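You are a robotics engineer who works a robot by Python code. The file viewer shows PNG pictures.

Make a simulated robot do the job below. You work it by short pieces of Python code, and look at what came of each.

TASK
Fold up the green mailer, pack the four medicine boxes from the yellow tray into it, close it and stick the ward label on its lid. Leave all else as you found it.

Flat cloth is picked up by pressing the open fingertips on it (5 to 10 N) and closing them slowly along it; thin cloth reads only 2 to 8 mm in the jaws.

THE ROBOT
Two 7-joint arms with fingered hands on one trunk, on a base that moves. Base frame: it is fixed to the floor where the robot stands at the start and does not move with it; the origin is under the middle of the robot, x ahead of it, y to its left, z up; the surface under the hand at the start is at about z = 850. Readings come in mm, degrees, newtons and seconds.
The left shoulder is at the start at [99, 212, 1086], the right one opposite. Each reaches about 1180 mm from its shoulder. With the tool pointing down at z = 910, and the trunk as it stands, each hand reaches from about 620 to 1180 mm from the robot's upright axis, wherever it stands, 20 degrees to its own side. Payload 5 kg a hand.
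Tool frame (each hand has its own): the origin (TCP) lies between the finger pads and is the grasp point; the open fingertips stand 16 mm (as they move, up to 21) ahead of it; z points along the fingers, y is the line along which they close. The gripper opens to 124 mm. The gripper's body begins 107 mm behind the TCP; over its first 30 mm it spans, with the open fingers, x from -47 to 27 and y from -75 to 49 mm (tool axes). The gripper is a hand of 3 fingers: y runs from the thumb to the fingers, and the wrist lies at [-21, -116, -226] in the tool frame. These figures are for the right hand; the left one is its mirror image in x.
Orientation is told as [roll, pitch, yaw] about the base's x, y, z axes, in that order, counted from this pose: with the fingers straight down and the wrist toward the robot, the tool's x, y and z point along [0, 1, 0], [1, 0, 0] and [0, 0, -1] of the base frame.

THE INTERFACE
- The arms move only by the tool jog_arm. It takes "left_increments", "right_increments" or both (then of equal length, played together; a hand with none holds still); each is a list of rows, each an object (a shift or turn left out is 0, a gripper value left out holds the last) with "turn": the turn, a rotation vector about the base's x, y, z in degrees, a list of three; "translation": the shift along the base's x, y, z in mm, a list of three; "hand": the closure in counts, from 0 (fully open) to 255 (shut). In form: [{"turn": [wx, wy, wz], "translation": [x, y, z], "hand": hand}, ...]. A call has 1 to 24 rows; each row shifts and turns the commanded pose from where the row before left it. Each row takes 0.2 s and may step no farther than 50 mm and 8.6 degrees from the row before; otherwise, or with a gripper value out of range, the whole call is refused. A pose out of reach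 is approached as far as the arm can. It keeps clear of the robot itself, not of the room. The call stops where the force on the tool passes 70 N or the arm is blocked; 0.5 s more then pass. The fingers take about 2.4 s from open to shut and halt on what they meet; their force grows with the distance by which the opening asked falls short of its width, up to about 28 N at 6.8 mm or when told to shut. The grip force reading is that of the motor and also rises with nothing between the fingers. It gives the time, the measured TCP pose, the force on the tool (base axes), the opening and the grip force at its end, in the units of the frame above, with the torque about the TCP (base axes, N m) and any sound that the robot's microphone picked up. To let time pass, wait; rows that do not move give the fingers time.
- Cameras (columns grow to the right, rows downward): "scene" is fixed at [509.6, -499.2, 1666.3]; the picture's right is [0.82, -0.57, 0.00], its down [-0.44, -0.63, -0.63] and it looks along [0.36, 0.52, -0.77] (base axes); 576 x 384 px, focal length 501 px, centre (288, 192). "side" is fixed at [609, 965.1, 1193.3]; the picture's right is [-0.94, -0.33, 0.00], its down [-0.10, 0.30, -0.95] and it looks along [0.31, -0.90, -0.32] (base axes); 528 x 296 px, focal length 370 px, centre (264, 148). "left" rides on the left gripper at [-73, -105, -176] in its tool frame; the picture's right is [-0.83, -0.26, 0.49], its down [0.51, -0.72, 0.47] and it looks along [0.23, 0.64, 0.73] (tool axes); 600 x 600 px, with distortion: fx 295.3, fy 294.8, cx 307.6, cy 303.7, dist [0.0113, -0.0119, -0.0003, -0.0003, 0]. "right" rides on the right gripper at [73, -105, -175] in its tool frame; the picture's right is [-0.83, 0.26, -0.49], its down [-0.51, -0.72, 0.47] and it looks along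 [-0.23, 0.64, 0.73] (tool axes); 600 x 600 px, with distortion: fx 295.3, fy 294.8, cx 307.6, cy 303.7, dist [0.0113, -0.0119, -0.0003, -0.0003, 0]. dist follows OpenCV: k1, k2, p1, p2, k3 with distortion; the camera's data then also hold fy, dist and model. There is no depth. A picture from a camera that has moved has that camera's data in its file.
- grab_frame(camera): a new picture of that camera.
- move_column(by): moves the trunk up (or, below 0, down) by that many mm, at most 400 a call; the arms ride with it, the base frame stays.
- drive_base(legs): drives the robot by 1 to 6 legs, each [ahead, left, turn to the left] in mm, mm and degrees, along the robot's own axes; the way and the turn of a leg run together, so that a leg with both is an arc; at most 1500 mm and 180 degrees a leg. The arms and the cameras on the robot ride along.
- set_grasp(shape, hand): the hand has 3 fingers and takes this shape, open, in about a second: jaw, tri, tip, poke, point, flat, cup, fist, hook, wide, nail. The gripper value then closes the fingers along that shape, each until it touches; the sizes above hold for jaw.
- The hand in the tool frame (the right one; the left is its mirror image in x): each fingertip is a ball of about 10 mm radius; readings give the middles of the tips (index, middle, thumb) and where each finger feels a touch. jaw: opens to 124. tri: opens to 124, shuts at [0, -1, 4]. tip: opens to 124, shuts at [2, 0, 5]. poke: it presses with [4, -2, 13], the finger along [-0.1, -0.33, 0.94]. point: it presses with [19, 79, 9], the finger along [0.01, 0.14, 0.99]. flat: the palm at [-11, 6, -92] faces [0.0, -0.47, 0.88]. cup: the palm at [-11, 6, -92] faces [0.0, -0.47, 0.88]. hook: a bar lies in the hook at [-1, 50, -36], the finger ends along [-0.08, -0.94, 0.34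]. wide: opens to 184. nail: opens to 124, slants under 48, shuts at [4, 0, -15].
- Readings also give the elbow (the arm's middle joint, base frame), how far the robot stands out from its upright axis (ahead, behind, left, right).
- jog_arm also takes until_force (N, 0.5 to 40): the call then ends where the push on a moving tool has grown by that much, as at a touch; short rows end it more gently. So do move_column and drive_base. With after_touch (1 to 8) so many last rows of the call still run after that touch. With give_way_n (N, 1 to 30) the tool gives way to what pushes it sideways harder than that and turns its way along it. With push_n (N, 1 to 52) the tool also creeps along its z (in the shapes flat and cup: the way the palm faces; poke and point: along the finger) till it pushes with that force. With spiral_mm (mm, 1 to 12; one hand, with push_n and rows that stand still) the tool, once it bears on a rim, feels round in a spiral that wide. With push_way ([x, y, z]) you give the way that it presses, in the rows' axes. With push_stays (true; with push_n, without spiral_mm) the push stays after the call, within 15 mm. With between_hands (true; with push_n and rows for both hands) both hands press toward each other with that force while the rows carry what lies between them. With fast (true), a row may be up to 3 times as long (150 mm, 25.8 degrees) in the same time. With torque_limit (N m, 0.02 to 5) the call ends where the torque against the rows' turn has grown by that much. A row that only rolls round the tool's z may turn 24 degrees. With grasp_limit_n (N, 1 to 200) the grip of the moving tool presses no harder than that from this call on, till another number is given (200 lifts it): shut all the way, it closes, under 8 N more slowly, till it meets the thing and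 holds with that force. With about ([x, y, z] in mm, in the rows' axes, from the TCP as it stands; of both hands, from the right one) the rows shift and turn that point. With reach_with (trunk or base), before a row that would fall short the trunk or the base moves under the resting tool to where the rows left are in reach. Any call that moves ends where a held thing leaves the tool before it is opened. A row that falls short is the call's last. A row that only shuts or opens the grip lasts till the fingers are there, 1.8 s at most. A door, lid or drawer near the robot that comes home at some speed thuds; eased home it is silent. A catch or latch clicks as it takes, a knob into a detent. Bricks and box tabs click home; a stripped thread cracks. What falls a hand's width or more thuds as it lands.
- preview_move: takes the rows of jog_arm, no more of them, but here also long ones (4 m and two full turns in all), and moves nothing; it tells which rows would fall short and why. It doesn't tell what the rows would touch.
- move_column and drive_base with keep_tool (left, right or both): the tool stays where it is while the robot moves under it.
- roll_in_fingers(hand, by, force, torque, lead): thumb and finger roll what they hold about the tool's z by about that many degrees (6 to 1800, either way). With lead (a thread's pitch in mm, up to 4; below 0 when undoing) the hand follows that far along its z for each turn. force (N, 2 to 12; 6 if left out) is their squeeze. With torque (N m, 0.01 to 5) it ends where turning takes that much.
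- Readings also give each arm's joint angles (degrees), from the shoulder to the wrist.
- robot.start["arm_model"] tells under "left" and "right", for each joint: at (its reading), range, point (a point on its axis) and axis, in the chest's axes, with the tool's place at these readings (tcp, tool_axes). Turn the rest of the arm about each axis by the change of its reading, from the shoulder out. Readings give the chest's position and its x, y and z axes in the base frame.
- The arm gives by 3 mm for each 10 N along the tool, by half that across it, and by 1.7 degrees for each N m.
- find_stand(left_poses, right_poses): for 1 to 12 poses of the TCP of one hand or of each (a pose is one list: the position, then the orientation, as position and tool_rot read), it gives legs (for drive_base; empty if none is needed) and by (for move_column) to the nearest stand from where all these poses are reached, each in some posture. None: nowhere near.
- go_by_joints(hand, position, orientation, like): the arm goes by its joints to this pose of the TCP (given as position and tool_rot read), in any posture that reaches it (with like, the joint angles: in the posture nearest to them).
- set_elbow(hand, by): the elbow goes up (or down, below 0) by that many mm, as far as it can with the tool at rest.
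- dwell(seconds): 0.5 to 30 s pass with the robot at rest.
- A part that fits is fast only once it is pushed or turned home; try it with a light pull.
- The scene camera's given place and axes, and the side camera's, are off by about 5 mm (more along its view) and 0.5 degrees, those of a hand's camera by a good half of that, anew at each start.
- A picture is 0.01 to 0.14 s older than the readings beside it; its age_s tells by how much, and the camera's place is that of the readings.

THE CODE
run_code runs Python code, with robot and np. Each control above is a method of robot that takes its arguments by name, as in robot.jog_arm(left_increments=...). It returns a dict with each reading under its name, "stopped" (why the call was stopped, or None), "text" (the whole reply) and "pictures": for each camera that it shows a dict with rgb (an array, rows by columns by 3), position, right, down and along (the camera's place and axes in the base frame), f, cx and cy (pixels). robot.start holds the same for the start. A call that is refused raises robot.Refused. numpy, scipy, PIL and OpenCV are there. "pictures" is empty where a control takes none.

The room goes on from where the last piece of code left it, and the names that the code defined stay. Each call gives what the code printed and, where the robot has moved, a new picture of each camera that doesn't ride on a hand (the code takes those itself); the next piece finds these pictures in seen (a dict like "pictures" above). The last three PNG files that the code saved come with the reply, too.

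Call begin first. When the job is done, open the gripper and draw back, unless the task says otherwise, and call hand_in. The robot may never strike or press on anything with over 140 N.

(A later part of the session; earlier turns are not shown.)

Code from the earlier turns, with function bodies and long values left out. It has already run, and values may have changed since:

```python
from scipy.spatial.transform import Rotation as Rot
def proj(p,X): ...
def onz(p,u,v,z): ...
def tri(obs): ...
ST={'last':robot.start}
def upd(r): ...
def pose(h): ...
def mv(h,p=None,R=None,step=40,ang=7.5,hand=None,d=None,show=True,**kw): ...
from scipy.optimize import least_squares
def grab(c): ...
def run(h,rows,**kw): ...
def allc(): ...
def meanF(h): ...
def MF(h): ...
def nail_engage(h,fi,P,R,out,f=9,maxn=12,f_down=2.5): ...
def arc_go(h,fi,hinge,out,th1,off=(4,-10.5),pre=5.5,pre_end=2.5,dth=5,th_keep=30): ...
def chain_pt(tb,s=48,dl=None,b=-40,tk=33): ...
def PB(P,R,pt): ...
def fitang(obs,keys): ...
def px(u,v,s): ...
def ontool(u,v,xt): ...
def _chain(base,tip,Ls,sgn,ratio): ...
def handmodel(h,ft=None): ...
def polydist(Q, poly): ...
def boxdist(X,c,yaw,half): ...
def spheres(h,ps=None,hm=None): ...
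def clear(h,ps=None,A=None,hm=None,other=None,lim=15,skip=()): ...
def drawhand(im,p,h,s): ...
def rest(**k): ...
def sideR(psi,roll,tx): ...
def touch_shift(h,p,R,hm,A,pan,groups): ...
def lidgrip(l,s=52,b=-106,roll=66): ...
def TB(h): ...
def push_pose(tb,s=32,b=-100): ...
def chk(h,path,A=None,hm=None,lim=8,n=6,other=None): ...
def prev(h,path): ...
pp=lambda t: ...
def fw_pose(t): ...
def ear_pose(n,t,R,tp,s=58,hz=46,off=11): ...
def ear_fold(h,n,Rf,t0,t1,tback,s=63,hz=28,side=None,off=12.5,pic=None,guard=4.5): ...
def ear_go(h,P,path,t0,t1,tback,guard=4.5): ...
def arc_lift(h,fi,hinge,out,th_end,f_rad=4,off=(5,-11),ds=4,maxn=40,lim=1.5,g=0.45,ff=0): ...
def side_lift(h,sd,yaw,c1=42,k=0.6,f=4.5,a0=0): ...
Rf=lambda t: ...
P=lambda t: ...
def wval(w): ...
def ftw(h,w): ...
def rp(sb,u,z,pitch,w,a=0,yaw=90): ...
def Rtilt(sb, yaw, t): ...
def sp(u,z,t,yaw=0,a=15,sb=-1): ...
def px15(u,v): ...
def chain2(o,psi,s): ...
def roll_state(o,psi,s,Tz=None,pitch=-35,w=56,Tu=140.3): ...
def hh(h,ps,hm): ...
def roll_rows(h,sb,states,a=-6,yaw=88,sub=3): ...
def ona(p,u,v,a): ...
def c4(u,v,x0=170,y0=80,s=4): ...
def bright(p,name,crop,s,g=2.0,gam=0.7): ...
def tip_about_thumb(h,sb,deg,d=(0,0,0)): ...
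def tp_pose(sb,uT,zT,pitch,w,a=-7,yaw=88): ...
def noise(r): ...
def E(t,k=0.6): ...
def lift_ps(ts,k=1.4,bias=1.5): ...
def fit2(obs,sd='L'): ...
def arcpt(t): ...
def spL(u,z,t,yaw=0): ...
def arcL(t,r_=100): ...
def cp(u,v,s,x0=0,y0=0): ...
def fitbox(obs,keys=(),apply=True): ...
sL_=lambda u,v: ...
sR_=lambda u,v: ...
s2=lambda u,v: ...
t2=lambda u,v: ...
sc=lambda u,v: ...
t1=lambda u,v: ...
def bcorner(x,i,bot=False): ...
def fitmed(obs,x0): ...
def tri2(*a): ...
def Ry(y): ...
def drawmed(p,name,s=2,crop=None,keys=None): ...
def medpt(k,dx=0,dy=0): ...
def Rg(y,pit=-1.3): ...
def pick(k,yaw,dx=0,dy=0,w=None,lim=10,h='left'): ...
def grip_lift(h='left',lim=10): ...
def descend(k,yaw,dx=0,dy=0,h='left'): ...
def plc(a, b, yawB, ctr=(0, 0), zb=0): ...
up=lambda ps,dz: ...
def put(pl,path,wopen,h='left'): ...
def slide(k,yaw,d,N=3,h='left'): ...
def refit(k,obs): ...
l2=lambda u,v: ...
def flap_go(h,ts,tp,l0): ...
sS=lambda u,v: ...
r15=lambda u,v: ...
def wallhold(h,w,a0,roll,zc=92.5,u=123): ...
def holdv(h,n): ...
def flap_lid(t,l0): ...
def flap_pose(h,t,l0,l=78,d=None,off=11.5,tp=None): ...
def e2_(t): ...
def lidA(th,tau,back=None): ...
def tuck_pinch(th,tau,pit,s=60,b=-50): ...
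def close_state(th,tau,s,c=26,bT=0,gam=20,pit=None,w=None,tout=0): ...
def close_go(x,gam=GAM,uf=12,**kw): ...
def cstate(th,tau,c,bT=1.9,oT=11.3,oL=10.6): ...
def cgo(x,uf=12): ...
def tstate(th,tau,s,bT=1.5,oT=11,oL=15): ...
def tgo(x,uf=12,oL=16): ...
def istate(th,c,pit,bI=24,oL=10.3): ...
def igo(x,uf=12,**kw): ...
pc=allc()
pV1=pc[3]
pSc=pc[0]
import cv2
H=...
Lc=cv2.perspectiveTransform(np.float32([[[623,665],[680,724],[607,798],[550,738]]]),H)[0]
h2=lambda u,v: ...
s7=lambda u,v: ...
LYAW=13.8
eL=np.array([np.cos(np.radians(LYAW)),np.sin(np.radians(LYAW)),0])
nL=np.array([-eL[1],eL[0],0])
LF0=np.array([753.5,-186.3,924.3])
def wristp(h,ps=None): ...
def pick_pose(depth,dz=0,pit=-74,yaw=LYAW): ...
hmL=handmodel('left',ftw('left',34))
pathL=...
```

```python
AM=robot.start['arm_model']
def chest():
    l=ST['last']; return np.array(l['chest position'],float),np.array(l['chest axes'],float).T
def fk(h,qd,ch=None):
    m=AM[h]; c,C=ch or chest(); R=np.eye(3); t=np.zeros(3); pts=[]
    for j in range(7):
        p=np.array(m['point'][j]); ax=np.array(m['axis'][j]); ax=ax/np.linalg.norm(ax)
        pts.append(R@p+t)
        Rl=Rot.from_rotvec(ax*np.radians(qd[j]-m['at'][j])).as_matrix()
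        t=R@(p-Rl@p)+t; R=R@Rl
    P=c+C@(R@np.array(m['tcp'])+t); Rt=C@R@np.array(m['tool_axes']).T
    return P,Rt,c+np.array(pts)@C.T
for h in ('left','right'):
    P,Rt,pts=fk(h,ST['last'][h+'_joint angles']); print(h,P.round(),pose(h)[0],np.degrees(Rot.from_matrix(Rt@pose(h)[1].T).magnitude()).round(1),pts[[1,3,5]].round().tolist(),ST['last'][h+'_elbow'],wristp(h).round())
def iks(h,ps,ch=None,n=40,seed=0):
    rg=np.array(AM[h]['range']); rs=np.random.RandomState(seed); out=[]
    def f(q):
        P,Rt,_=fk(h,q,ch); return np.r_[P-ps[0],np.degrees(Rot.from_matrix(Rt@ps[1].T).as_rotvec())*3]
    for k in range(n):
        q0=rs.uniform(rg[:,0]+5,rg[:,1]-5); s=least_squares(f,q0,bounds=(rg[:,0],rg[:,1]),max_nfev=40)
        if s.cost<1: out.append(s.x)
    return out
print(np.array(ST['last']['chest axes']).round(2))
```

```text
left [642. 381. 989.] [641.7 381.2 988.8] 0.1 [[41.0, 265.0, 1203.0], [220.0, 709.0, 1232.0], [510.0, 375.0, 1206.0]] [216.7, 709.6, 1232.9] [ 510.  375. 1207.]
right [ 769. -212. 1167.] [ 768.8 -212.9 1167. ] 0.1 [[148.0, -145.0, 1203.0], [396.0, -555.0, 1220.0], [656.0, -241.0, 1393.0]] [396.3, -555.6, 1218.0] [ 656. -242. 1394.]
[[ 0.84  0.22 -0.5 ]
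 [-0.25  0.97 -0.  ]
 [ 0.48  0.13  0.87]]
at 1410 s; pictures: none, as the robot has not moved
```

```python
e13=np.array([np.cos(np.radians(13.3)),np.sin(np.radians(13.3)),0]); n13=np.array([-e13[1],e13[0],0])
T1p=np.array([716,-364,850.])
def tabdist(X):
    d=X-T1p; u=d@e13; v=d@n13; z=d[:,2]
    d1=np.sqrt(np.maximum(-u,0)**2+np.maximum(z,0)**2+np.maximum(-40-z,0)**2)
    n2=np.array([-0.12,0.993,0]); v2=d@n2
    d2=np.sqrt(np.maximum(v2,0)**2+np.maximum(z,0)**2+np.maximum(-40-z,0)**2)
    return d1,d2
def armclear(el,wr):
    f=np.linspace(0,1,16); X=wr[None]+f[:,None]*(el-wr)[None]; r=np.interp(f,[0,.15,.3,.55,.75,1],[72,62,88,88,62,72])
    d1,d2=tabdist(X); return round((d1-r).min()),round((d2-r).min())
def report(h,ps,ch=None,n=30):
    S=iks(h,ps,ch,n); rg=np.array(AM[h]['range']); L=[]
    for q_ in S:
        pts=fk(h,q_,ch)[2]; L.append((round(min((q_-rg[:,0]).min(),(rg[:,1]-q_).min())),pts[3].round().tolist(),armclear(pts[3],pts[5]),q_.round().tolist()))
    L.sort(key=lambda x:(x[3][5]>0,x[1][2]))
    for x in L[::max(1,len(L)//7)]: print('  ',x)
import time; t0=time.time()
for h,pit,yaw in (('right',-74,13.8),('right',-65,5),('left',-74,13.8),('left',-74,0)):
    print(h,pit,yaw); report(h,pick_pose(12.5,0,pit,yaw),n=16)
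print(time.time()-t0)
```

```text
right -74 13.8
   (9, [171.0, -41.0, 735.0], (93, 51), [33.0, -14.0, 42.0, 121.0, 83.0, -44.0, -78.0])
   (1, [215.0, 27.0, 760.0], (93, 51), [41.0, -22.0, 52.0, 121.0, 79.0, -55.0, -80.0])
   (1, [103.0, -350.0, 771.0], (93, 15), [13.0, 22.0, 16.0, 121.0, -162.0, -3.0, -171.0])
   (0, [103.0, -351.0, 772.0], (93, 14), [13.0, 22.0, 16.0, 121.0, -162.0, -3.0, -172.0])
   (23, [337.0, -579.0, 1127.0], (93, 20), [72.0, 82.0, -87.0, 121.0, -73.0, -71.0, 137.0])
   (23, [102.0, -330.0, 763.0], (93, 25), [14.0, 19.0, 17.0, 121.0, -34.0, 4.0, 59.0])
   (23, [104.0, -353.0, 773.0], (93, 13), [13.0, 22.0, 16.0, 121.0, 25.0, 3.0, 1.0])
   (23, [113.0, -411.0, 805.0], (93, -46), [11.0, 31.0, 11.0, 121.0, 77.0, 11.0, -46.0])
right -65 5
   (16, [119.0, -155.0, 724.0], (109, 100), [22.0, -2.0, 26.0, 128.0, 43.0, -23.0, -35.0])
   (16, [110.0, -213.0, 730.0], (109, 92), [19.0, 5.0, 22.0, 128.0, 30.0, -19.0, -18.0])
   (9, [153.0, -43.0, 734.0], (109, 100), [30.0, -14.0, 36.0, 128.0, 55.0, -35.0, -56.0])
   (16, [106.0, -288.0, 747.0], (109, 65), [16.0, 14.0, 17.0, 128.0, 1.0, -16.0, 17.0])
   (16, [185.0, -529.0, 918.0], (109, -18), [11.0, 53.0, -4.0, 128.0, -58.0, -42.0, 99.0])
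   (16, [203.0, -546.0, 945.0], (109, -6), [12.0, 58.0, -7.0, 128.0, -58.0, -46.0, 103.0])
   (16, [260.0, -577.0, 1026.0], (109, 27), [19.0, 70.0, -21.0, 128.0, -58.0, -58.0, 112.0])
left -74 13.8
   (0, [213.0, 88.0, 792.0], (93, 92), [44.0, -23.0, -58.0, 79.0, -105.0, -57.0, 85.0])
   (0, [216.0, 90.0, 792.0], (93, 92), [44.0, -23.0, -58.0, 79.0, -104.0, -57.0, 84.0])
   (0, [214.0, 88.0, 792.0], (93, 92), [44.0, -23.0, -58.0, 79.0, 75.0, 57.0, -95.0])
   (1, [227.0, 101.0, 792.0], (93, 92), [46.0, -22.0, -60.0, 79.0, 78.0, 59.0, -96.0])
   (0, [213.0, 88.0, 792.0], (93, 92), [44.0, -23.0, -58.0, 79.0, 75.0, 57.0, -95.0])
   (4, [255.0, 127.0, 796.0], (93, 94), [51.0, -19.0, -65.0, 79.0, 85.0, 64.0, -97.0])
left -74 0
   (14, [302.0, 219.0, 803.0], (82, 153), [60.0, -9.0, -73.0, 87.0, -80.0, -61.0, 86.0])
   (6, [200.0, 132.0, 770.0], (82, 153), [43.0, -17.0, -56.0, 87.0, 81.0, 41.0, -94.0])
   (1, [160.0, 84.0, 775.0], (82, 153), [36.0, -22.0, -49.0, 87.0, 69.0, 32.0, -90.0])
   (0, [155.0, 77.0, 776.0], (82, 153), [35.0, -23.0, -48.0, 87.0, 67.0, 31.0, -90.0])
   (0, [156.0, 79.0, 776.0], (82, 153), [35.0, -23.0, -48.0, 87.0, 67.0, 32.0, -90.0])
   (0, [154.0, 76.0, 777.0], (82, 153), [35.0, -23.0, -48.0, 87.0, 66.0, 31.0, -89.0])
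   (0, [154.0, 76.0, 777.0], (82, 153), [35.0, -23.0, -48.0, 87.0, 67.0, 31.0, -89.0])
4.067415475845337
at 1410 s; pictures: none, as the robot has not moved
```

```python
mv('right',np.array([720,-190,1080.]),Rg(8,-15))
r=upd(robot.move_column(by=120)); print(r['stopped'],r['chest position'],np.round(r['chest axes'],2)); 
def arm(h='right'):
    l=ST['last']; el=np.array(l[h+'_elbow']); wr=wristp(h); print(' tcp',l[h+'_position'],l[h+'_tool_rot'],'elbow',el.round(),'wrist',wr.round(),'clr',armclear(el,wr),'q',np.round(l[h+'_joint angles']).tolist(),l['stopped']); return armclear(el,wr)
arm()
for p_,pit in (([700,-190,1150],-35),([690,-195,1100],-55),([690,-195,1080],-72)):
    ps=(np.array(p_,float),Rg(9,pit))
    if not prev('right',[pose('right'),ps]): break
    mv('right',*ps,show=False); c=arm()
    if min(c)<60: break
```

```text
R p [ 723.4 -189.6 1080.9] rot [  0.  -15.    7.9] F [ 0.9  0.8 -0.4] w 60.7 g 0.1 jaw
  t 1411.5 stopped: None ["right joints allow a turn about the tool's z of: [110.0, -230.0]"]
None [37.5, 43.5, 1340.0] [[ 0.93  0.24 -0.29]
 [-0.25  0.97  0.  ]
 [ 0.28  0.07  0.96]]
 tcp [722.3, -188.4, 1198.9] [0.1, -15.2, 7.8] elbow [ 309. -590. 1298.] wrist [ 556. -233. 1387.] clr (470, 376) q [67.0, 83.0, -40.0, 130.0, 51.0, -69.0, 56.0] None
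every row is in reach
 tcp [699.2, -190.5, 1151.4] [0.1, -34.7, 9.0] elbow [ 247. -614. 1349.] wrist [ 481. -247. 1271.] clr (395, 360) q [54.0, 93.0, -49.0, 139.0, 8.0, -52.0, 88.0] None
every row is in reach
 tcp [686.7, -195.3, 1099.7] [0.0, -55.5, 9.0] elbow [ 255. -612. 1317.] wrist [ 441. -255. 1132.] clr (300, 243) q [45.0, 90.0, -62.0, 137.0, -42.0, -62.0, 118.0] None
every row is in reach
 tcp [692.3, -194.5, 1081.9] [0.1, -71.5, 9.0] elbow [ 275. -601. 1257.] wrist [ 448. -255. 1044.] clr (233, 167) q [40.0, 83.0, -66.0, 130.0, -67.0, -73.0, 127.0] None
at 1417 s; pictures: scene, side
```

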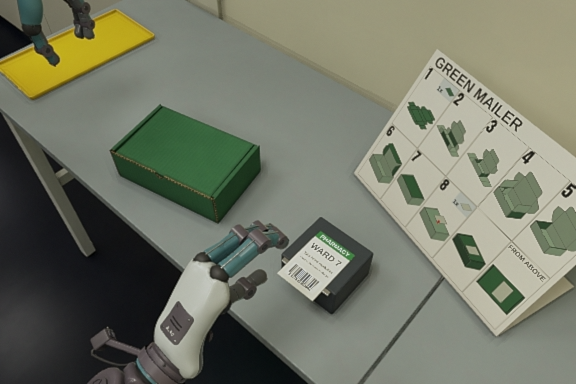

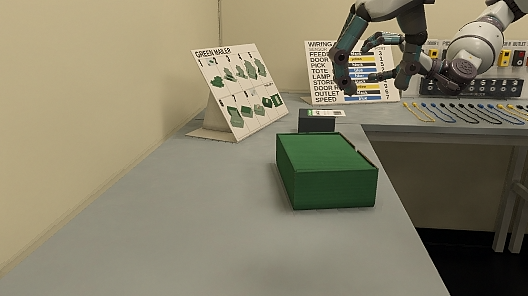

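```python
pS0=grab('scene'); pSide0=grab('side')
upd(robot.jog_arm(right_increments=[{'hand':wval(36)}]))
def pick_pose(depth,dz=0,pit=-74,yaw=11,lat=0):
    R_=Rg(yaw,pit); return (LF0+eL*depth+nL*lat+[0,0,dz]-R_@np.array([-3,0,4.5]),R_)
for dz in (100,55,25,2):
    ps=pick_pose(-55,dz)
    if not prev('right',[pose('right'),ps]): break
    mv('right',*ps,show=False,step=25); c=arm()
    if min(c)<45: break
pc=allc(); bright(pc[3],'a.png',(0,0,600,600),2,1.15,0.9); bright(pc[0],'b.png',(200,200,400,384),5,1.1,0.9); bright(pc[1],'c.png',(280,40,528,200),5,1.1,0.9); print(ST['last']['right_fingertips'],ST['last']['right_width'])
```

```text
every row is in reach
 tcp [695.2, -195.7, 1028.0] [0.0, -74.3, 10.8] elbow [ 280. -589. 1222.] wrist [ 455. -263.  977.] clr (192, 111) q [37.0, 79.0, -67.0, 122.0, -76.0, -74.0, 133.0] None
every row is in reach
 tcp [696.1, -198.1, 981.0] [0.0, -74.4, 10.9] elbow [ 281. -579. 1193.] wrist [ 456. -266.  930.] clr (172, 76) q [35.0, 75.0, -68.0, 117.0, -79.0, -75.0, 135.0] None
every row is in reach
 tcp [695.5, -198.1, 948.3] [0.0, -73.7, 10.9] elbow [ 289. -572. 1174.] wrist [ 454. -266.  900.] clr (165, 52) q [36.0, 73.0, -71.0, 114.0, -80.0, -76.0, 136.0] None
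every row is in reach
 tcp [694.5, -197.7, 929.9] [0.0, -73.7, 11.4] elbow [ 286. -568. 1162.] wrist [ 454. -268.  882.] clr (163, 37) q [35.0, 71.0, -71.0, 111.0, -82.0, -76.0, 138.0] None
[[8.2, 27.3, 5.0], [-16.1, 27.4, 4.6], [-0.6, -29.0, 3.4]] 35.1
at 1423 s; pictures: scene, side, a.png, b.png, c.png
```

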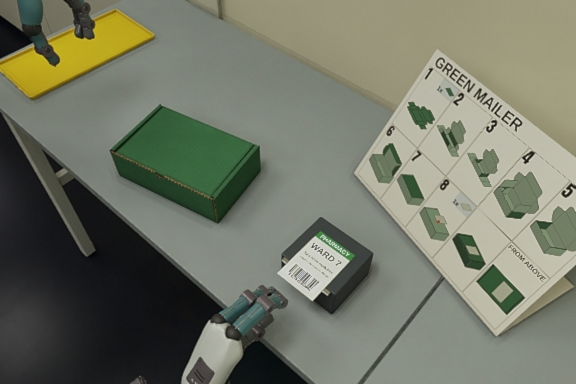

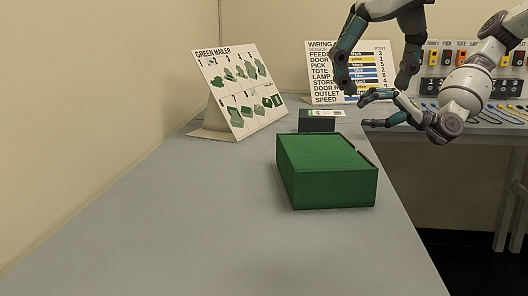

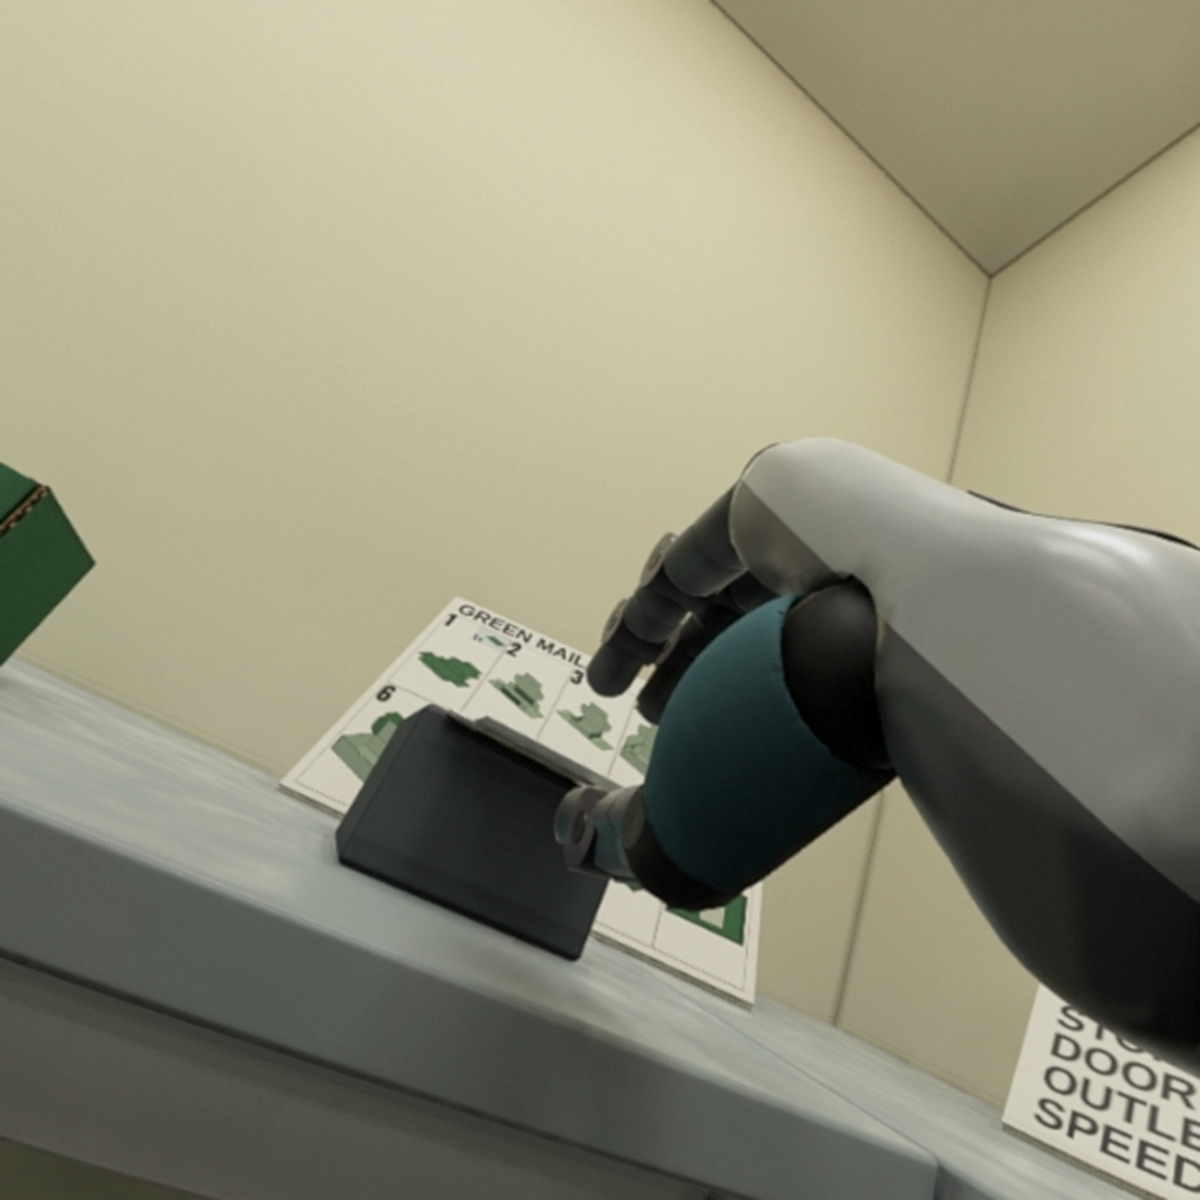

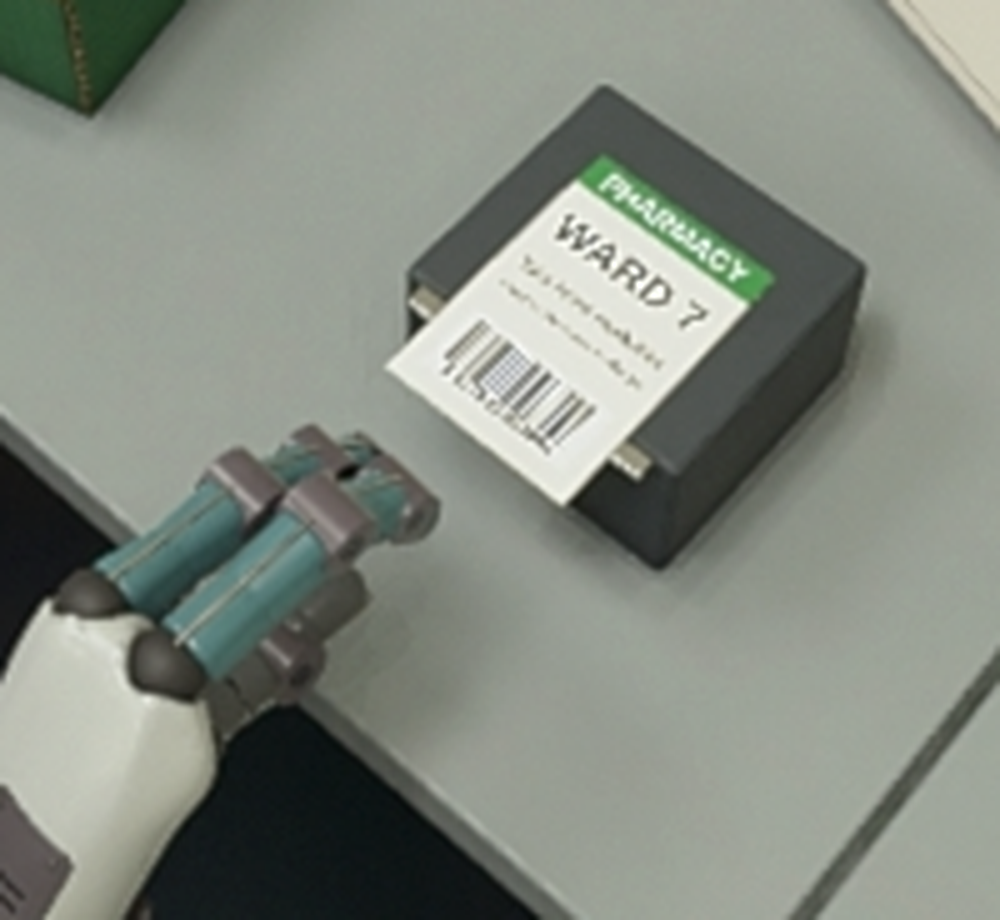

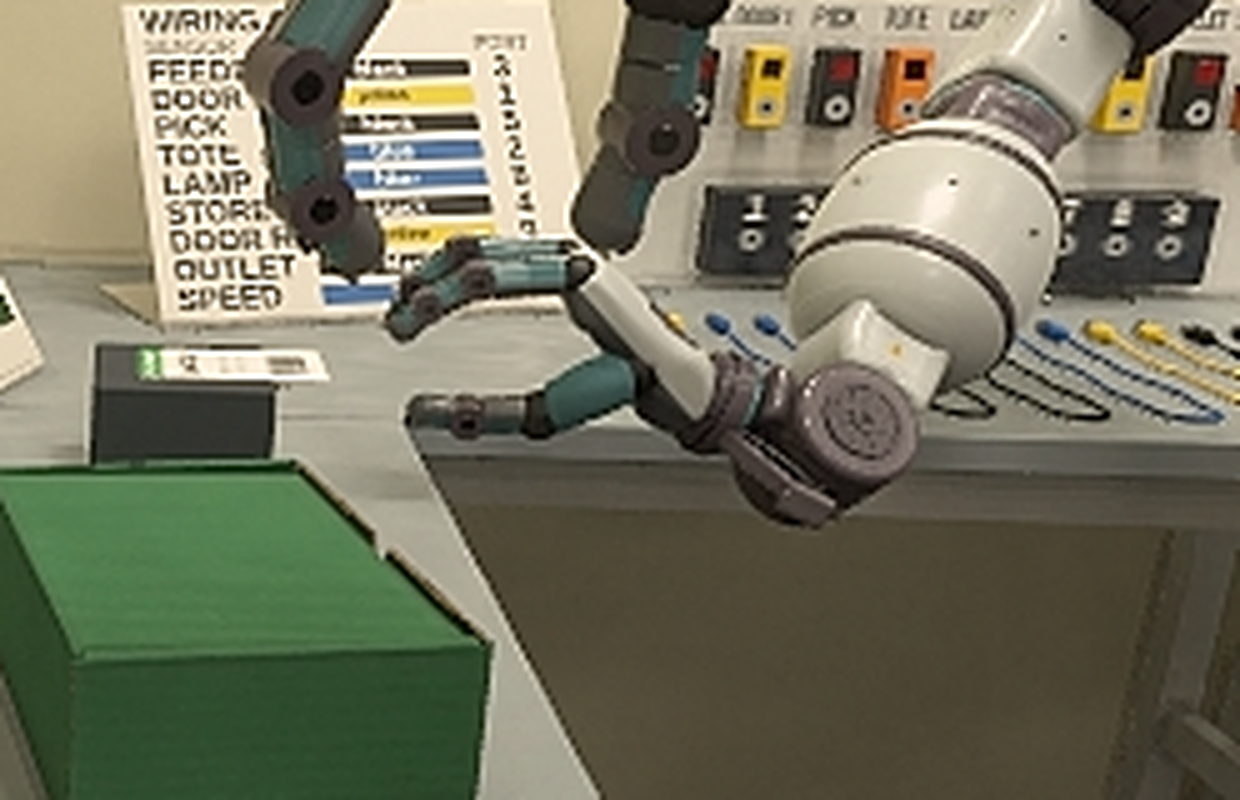

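```python
pR1=pc[3]; bright(pR1,'a.png',(195,325,335,425),9,1.8,0.7)
s5=lambda u,v:(200+(u+.5)/5-.5,200+(v+.5)/5-.5)
X,e=tri([(pR1,*h2(487,716)),(pV1,*h2(418,749)),(pc[0],*s5(384,367))]); print('FL',X.round(1),e)
X,e=tri([(pR1,*h2(487,716)),(pV1,*h2(418,749))]); print('FL2',X.round(1),e)
for nm,P in (('FL',LF0+nL*38.5),('FR',LF0-nL*38.5),('barL',LF0+eL*25+nL*51)): print(nm,((proj(pR1,P)[0]+.5-[195,325])*9).round())
X,e=tri([(pR1,*h2(935,1155)),(pV1,*h2(655,985))]); print('tabcorner',X.round(1),e)
print([ (pose('right')[0]+pose('right')[1]@np.array(t)).round(1).tolist() for t in ST['last']['right_fingertips']])
```

```text
FL [ 742.9 -149.8  926.2] [array([-0.6, -0.4]), array([ 0.4, -0.1]), array([0. , 0.2])]
FL2 [ 742.7 -149.9  926.1] [array([-0.5, -0.2]), array([0.4, 0.2])]
FL [412. 310.]
FR [1070.  659.]
barL [245. 269.]
tabcorner [ 718.7 -364.5  850.6] [array([-1.3, -0.3]), array([0.4, 0.7])]
[[705.1, -187.2, 954.7], [709.5, -211.1, 954.9], [689.8, -199.3, 901.1]]
at 1423 s; pictures: a.png
```

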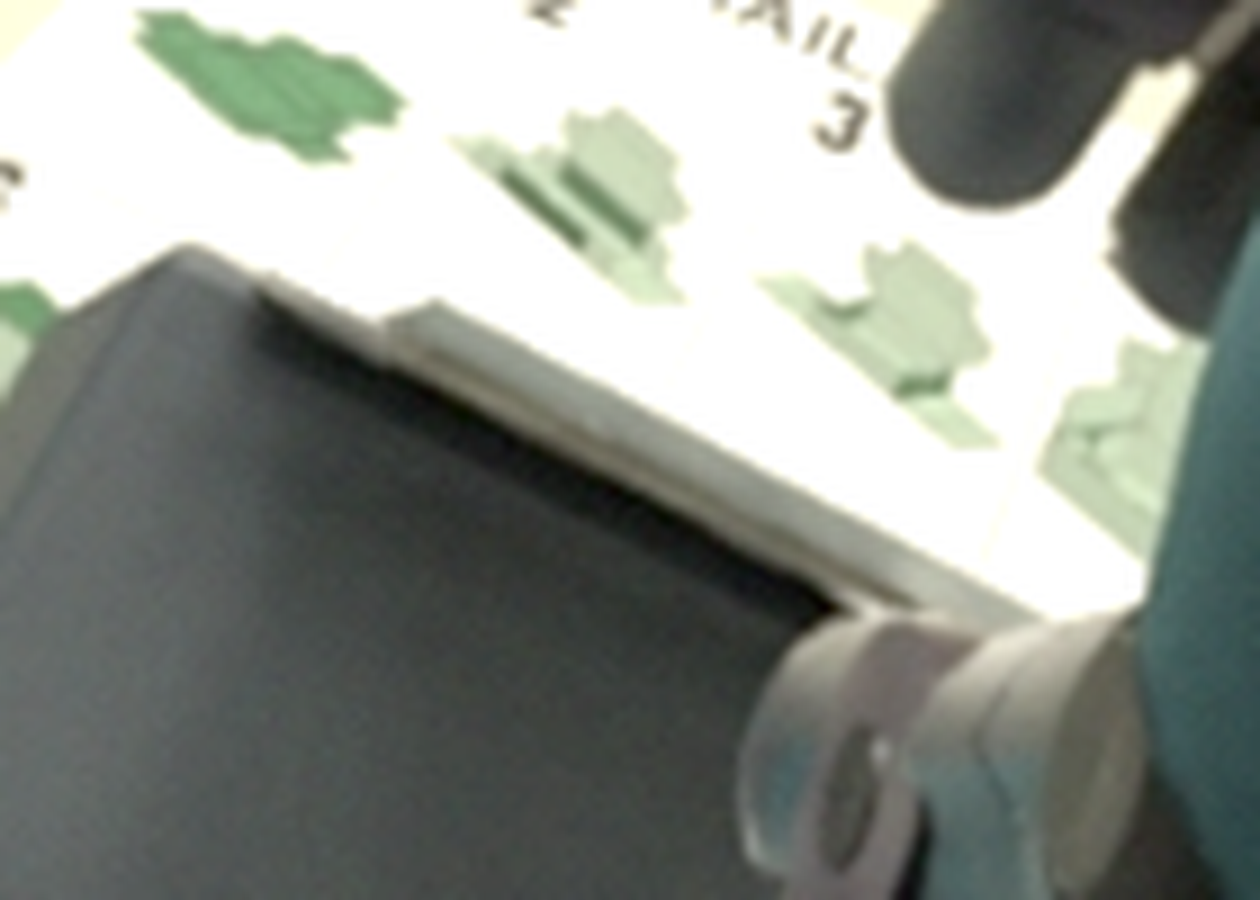

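```python
LF0=np.array([752.2,-187.2,925.7])
def tipsL():
    ps=pose('right'); return [[round(float(v),1) for v in ((P-LF0)@eL,(P-LF0)@nL,(P-LF0)[2])] for P in [ps[0]+ps[1]@np.array(t) for t in ST['last']['right_fingertips']]]
for dpt in (-20,3,13):
    r=mv('right',*pick_pose(dpt,0,-75,12),show=False,step=6,until_force=3); arm(); print(tipsL(),ST['last'].get('right_touch'),ST['last']['right_ft_force'])
    if r['stopped']: break
pc=allc(); bright(pc[3],'a.png',(170,270,400,470),6,1.5,0.8); bright(pc[0],'b.png',(240,200,400,350),6,1.1,0.9); bright(pc[1],'c.png',(285,80,405,150),10,1.1,0.9)
```

```text
tcp [729.1, -189.3, 926.3] [-0.2, -75.2, 11.9] elbow [ 298. -554. 1146.] wrist [ 490. -260.  872.] clr (125, 29) q [37.0, 68.0, -70.0, 106.0, -83.0, -74.0, 140.0] None
[[-10.8, 11.3, 25.7], [-12.1, -13.0, 25.9], [-27.1, 3.0, -28.3]] None [-1.3, -0.1, 0.7]
 tcp [750.0, -185.1, 926.0] [-0.1, -75.2, 11.9] elbow [ 304. -547. 1135.] wrist [ 511. -256.  872.] clr (104, 28) q [38.0, 67.0, -69.0, 104.0, -83.0, -72.0, 140.0] None
[[10.5, 10.4, 25.4], [9.2, -13.9, 25.6], [-5.8, 2.1, -28.6]] None [0.2, 0.3, -0.5]
 tcp [758.0, -181.6, 925.9] [1.4, -74.8, 11.1] elbow [ 309. -541. 1132.] wrist [ 520. -255.  873.] clr (96, 29) q [39.0, 66.0, -68.0, 104.0, -83.0, -70.0, 141.0] None
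[[19.1, 11.8, 25.3], [18.2, -12.5, 25.3], [2.6, 3.7, -28.7]] None [-0.4, -0.2, 0.4]
at 1427 s; pictures: scene, side, a.png, b.png, c.png
```

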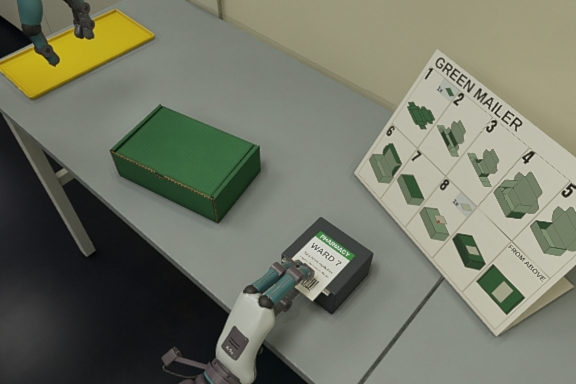

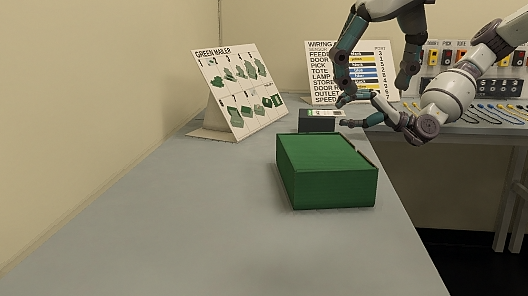

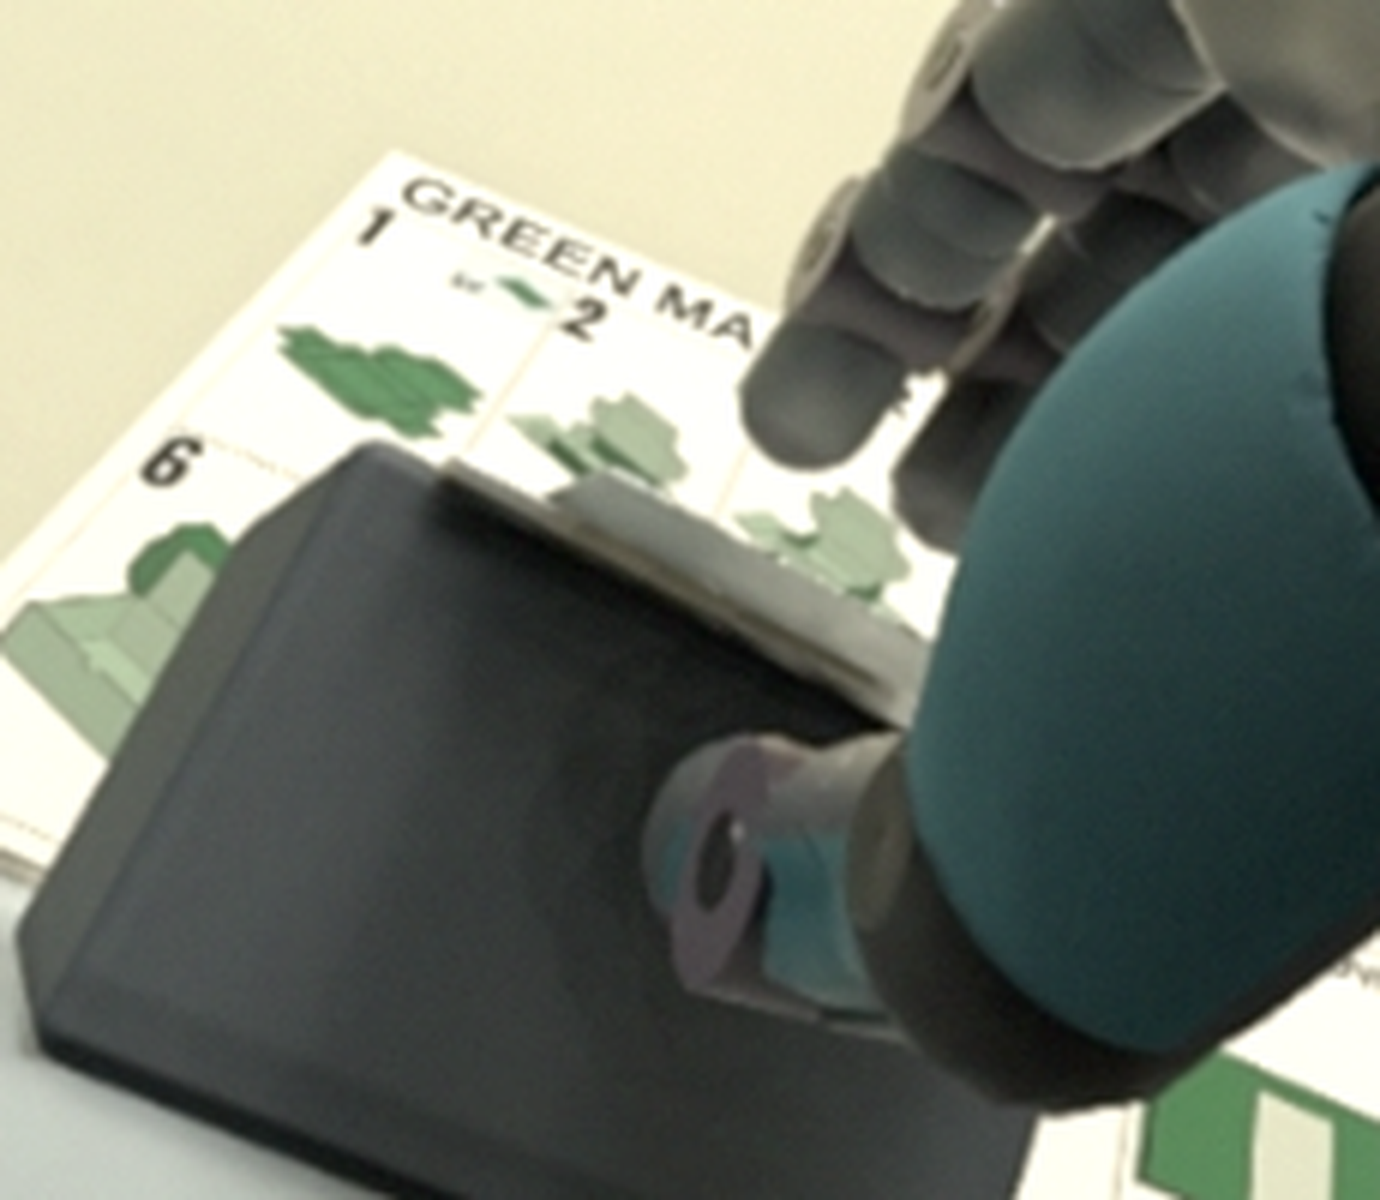

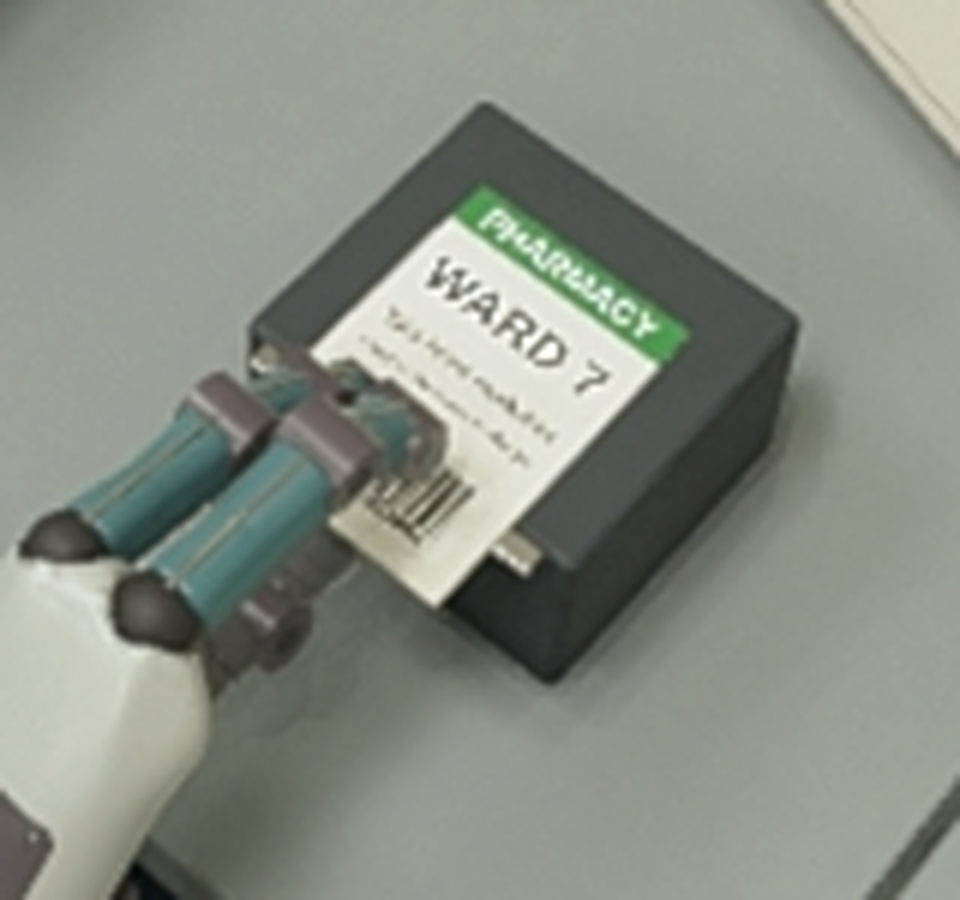

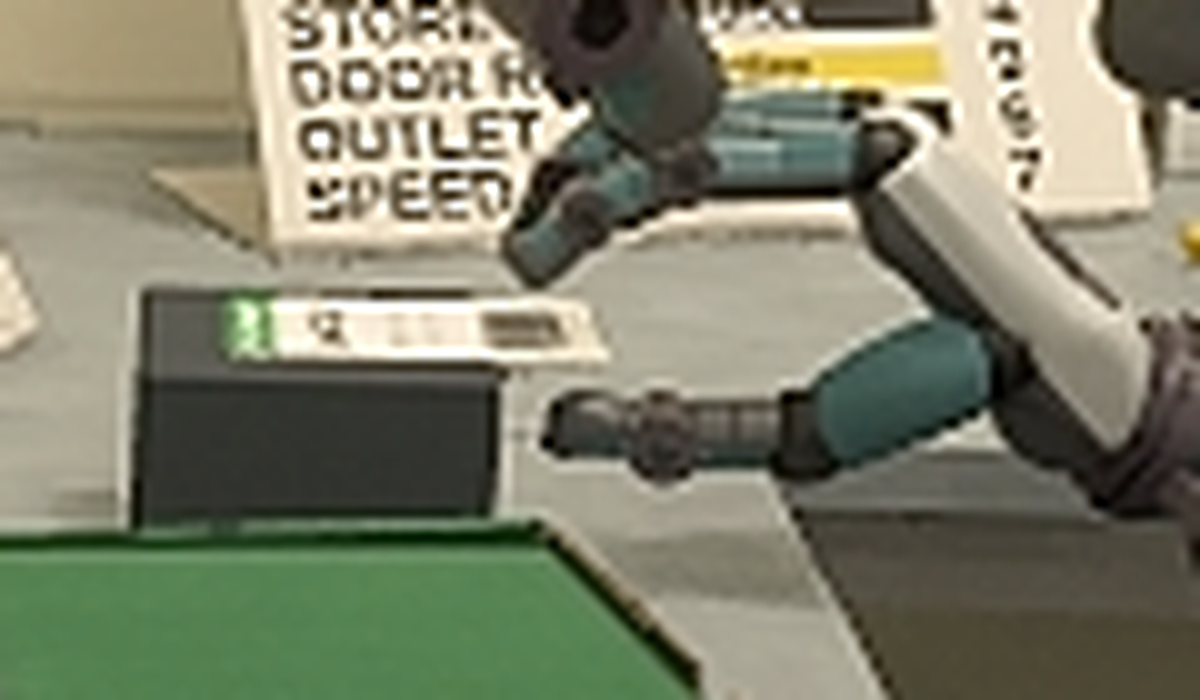

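```python
r=run('right',[{'translation':list(eL*1.5+[0,0,0.5])}]*2+[{}]*2,until_force=3); print(tipsL())
for w_ in (22,12):
    r=upd(robot.jog_arm(right_increments=[{'hand':wval(w_)},{},{}],grasp_limit_n=10)); l=ST['last']; print(w_,l['right_width'],tipsL(),l.get('right_touch'),MF('right'))
r=upd(robot.jog_arm(right_increments=[{'hand':255},{},{},{},{}],grasp_limit_n=10)); l=ST['last']; print(l['right_width'],l['right_grasp_force'],tipsL(),l.get('right_touch'),MF('right'),l['right_wrist_torque'],noise(r),r['stopped'])
pc=allc(); bright(pc[3],'a.png',(170,270,400,470),6,1.5,0.8); bright(pc[0],'b.png',(240,200,400,350),6,1.1,0.9); bright(pc[1],'c.png',(285,80,405,150),10,1.1,0.9)
```

```text
[[23.4, 11.8, 26.5], [22.4, -12.5, 26.8], [6.5, 3.4, -27.2]]
22 22.4 [[22.3, 11.7, 19.5], [21.3, -12.9, 20.7], [8.1, 4.5, -20.4]] None [ 0.04 -0.1  -0.25]
12 14.5 [[20.0, 11.1, 15.4], [19.9, -12.2, 16.2], [9.7, 3.9, -15.7]] None [-0.12  0.1   0.01]
1.1 10.0 [[16.8, 12.8, 6.9], [17.5, -11.7, 7.1], [11.1, 3.9, -8.8]] [[9.5, 0.8, 5.3], [-14.9, 0.7, 6.8], [-0.2, -1.2, 0.5]] [-0.13 -0.04  0.29] [-0.03, -0.03, 0.04] [] None
at 1432 s; pictures: scene, side, a.png, b.png, c.png
```

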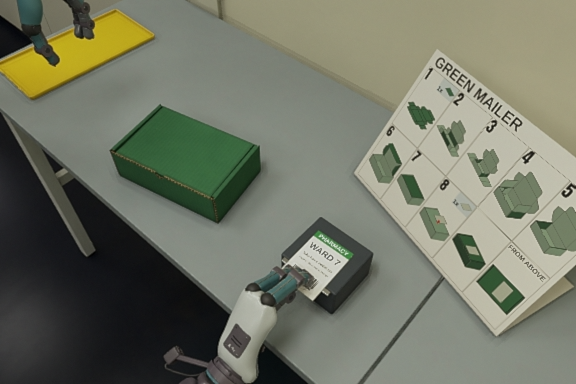

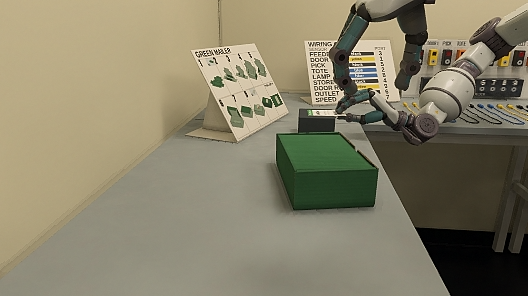

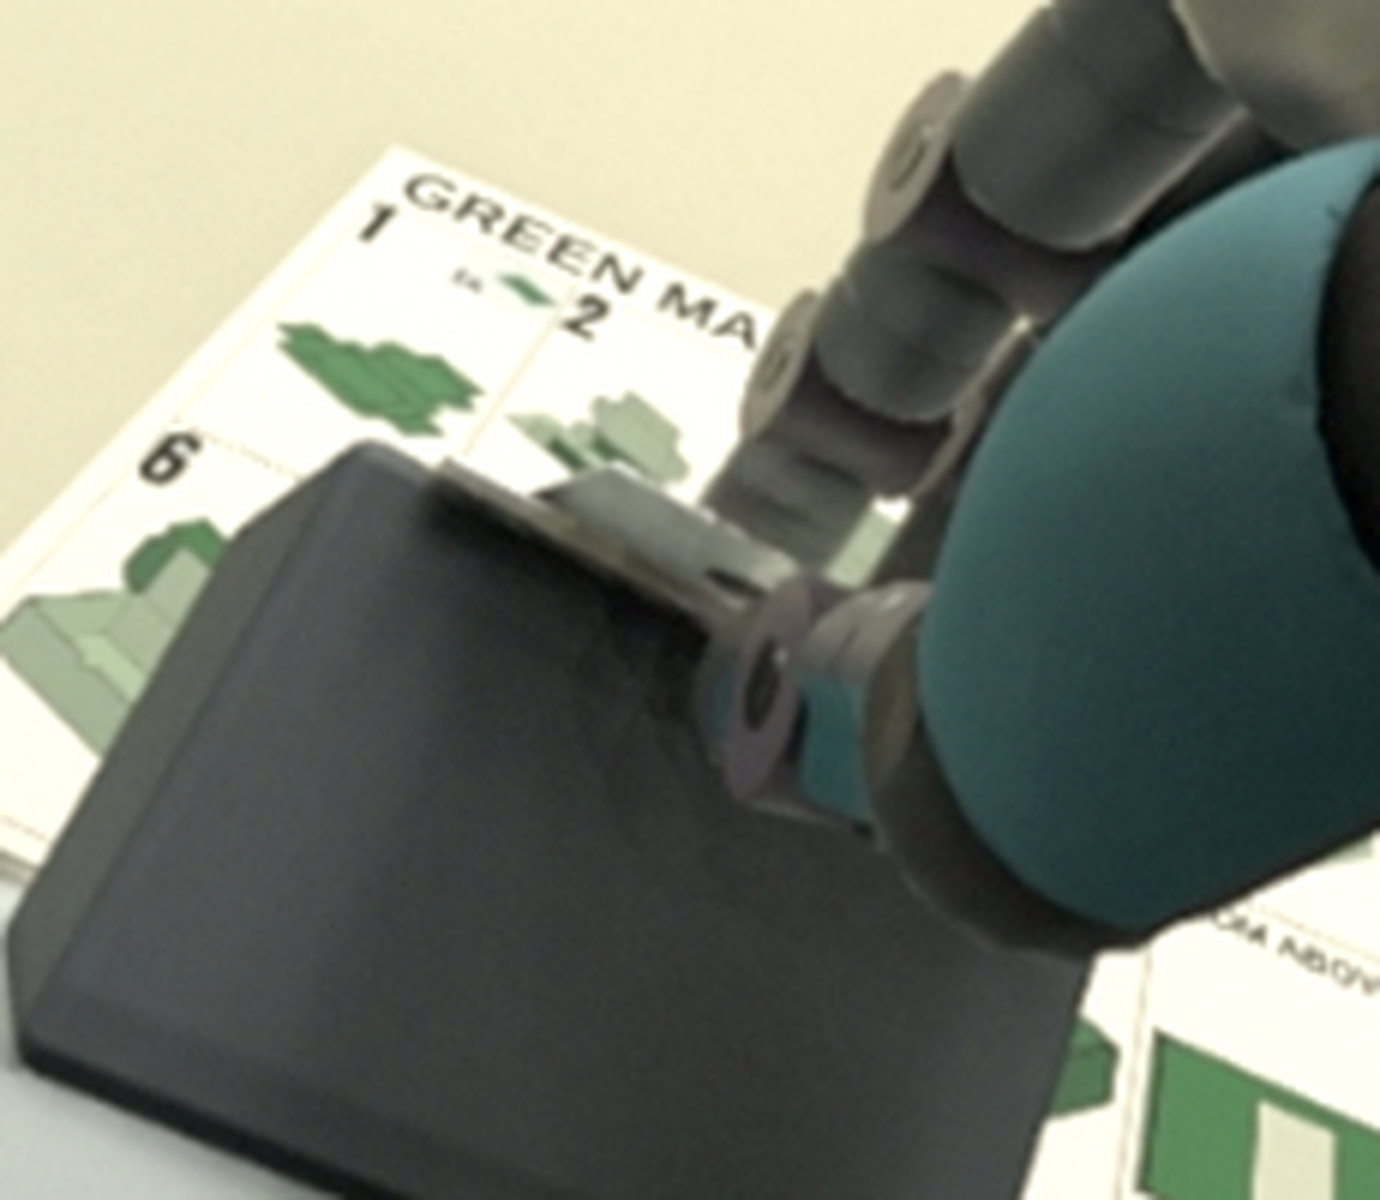

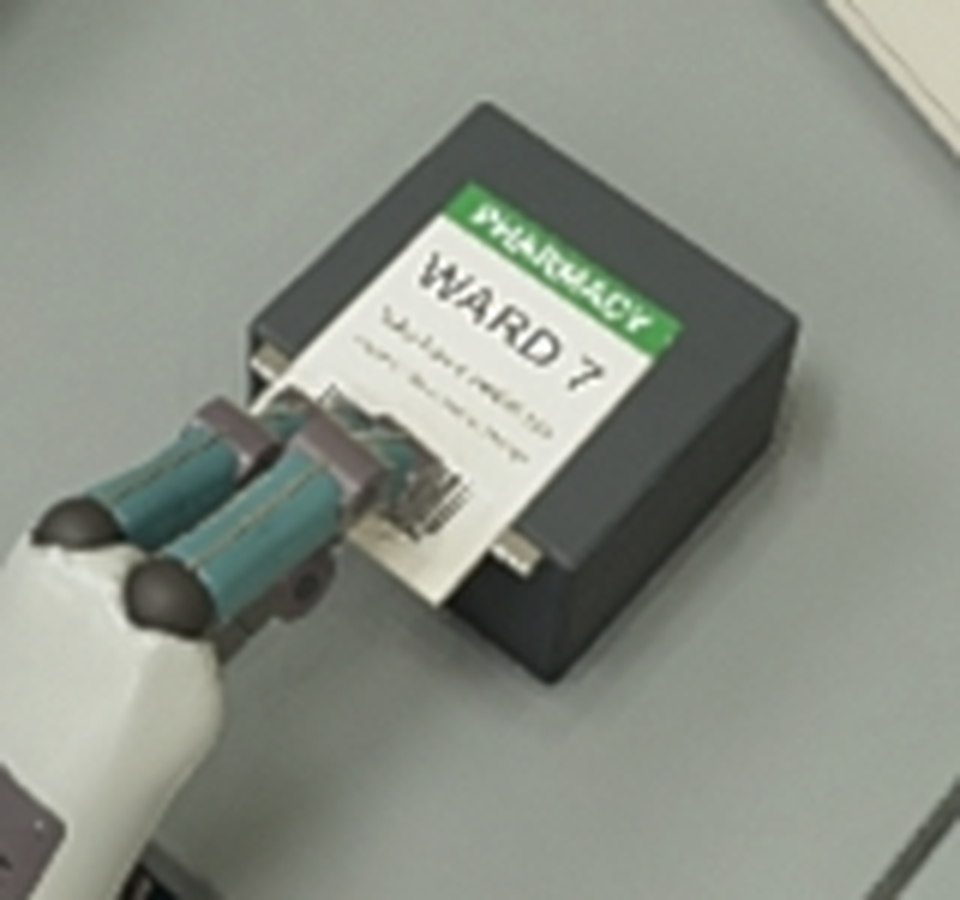

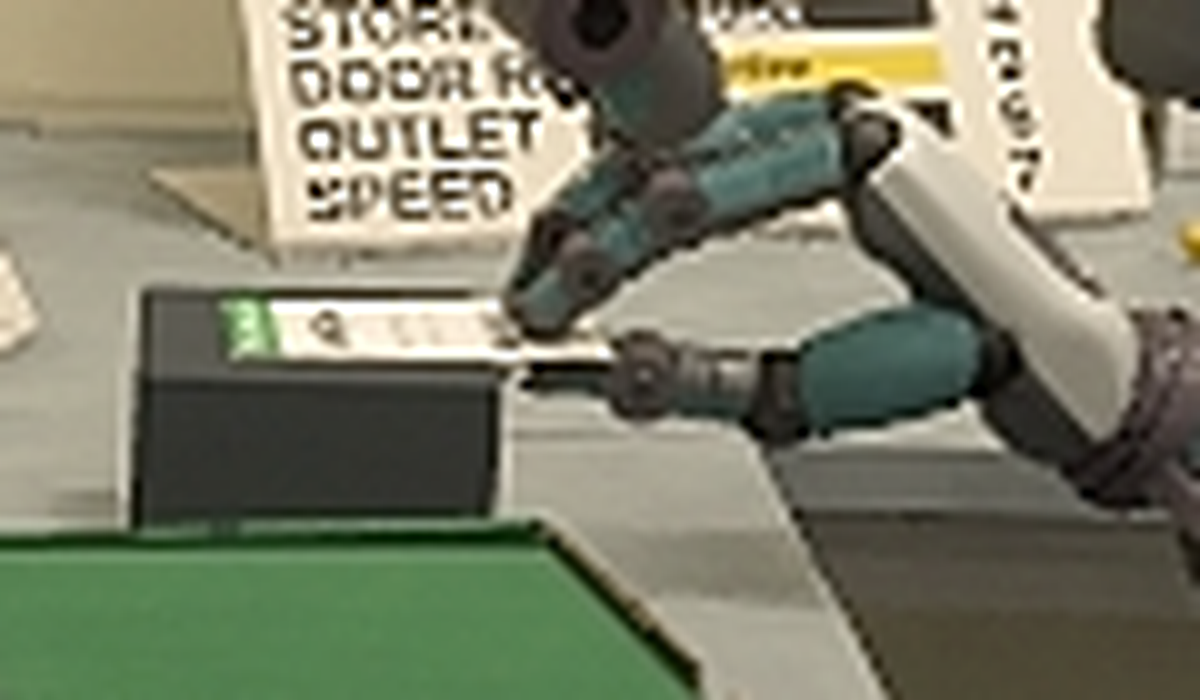

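```python
for k in range(2):
    r=run('right',[{'translation':list(-eL*1.0+[0,0,2.0])}]*4+[{}]*3,until_force=4); l=ST['last']; print(l['right_width'],l['right_grasp_force'],tipsL(),l.get('right_touch'),MF('right'),noise(r),r['stopped'])
    if r['stopped']: break
pc=allc(); bright(pc[3],'a.png',(170,270,400,470),6,1.5,0.8); bright(pc[0],'b.png',(240,200,400,350),6,1.1,0.9); bright(pc[1],'c.png',(285,80,405,150),10,1.1,0.9)
```

```text
1.0 10.0 [[12.8, 14.3, 14.9], [13.4, -10.2, 15.1], [7.1, 5.4, -0.8]] [[8.9, 0.0, 4.7], [-15.0, -1.1, 6.2], [-0.1, -1.9, 0.4]] [ 0.13 -0.16 -0.07] [] None
0.6 9.9 [[8.9, 12.7, 22.5], [8.3, -9.9, 22.0], [2.9, 4.5, 6.4]] [[7.8, 0.5, 5.1], [-15.8, -0.7, 5.4], [0.0, -2.3, 2.6]] [-0.19  0.26  0.5 ] [] None
at 1435 s; pictures: scene, side, a.png, b.png, c.png
```

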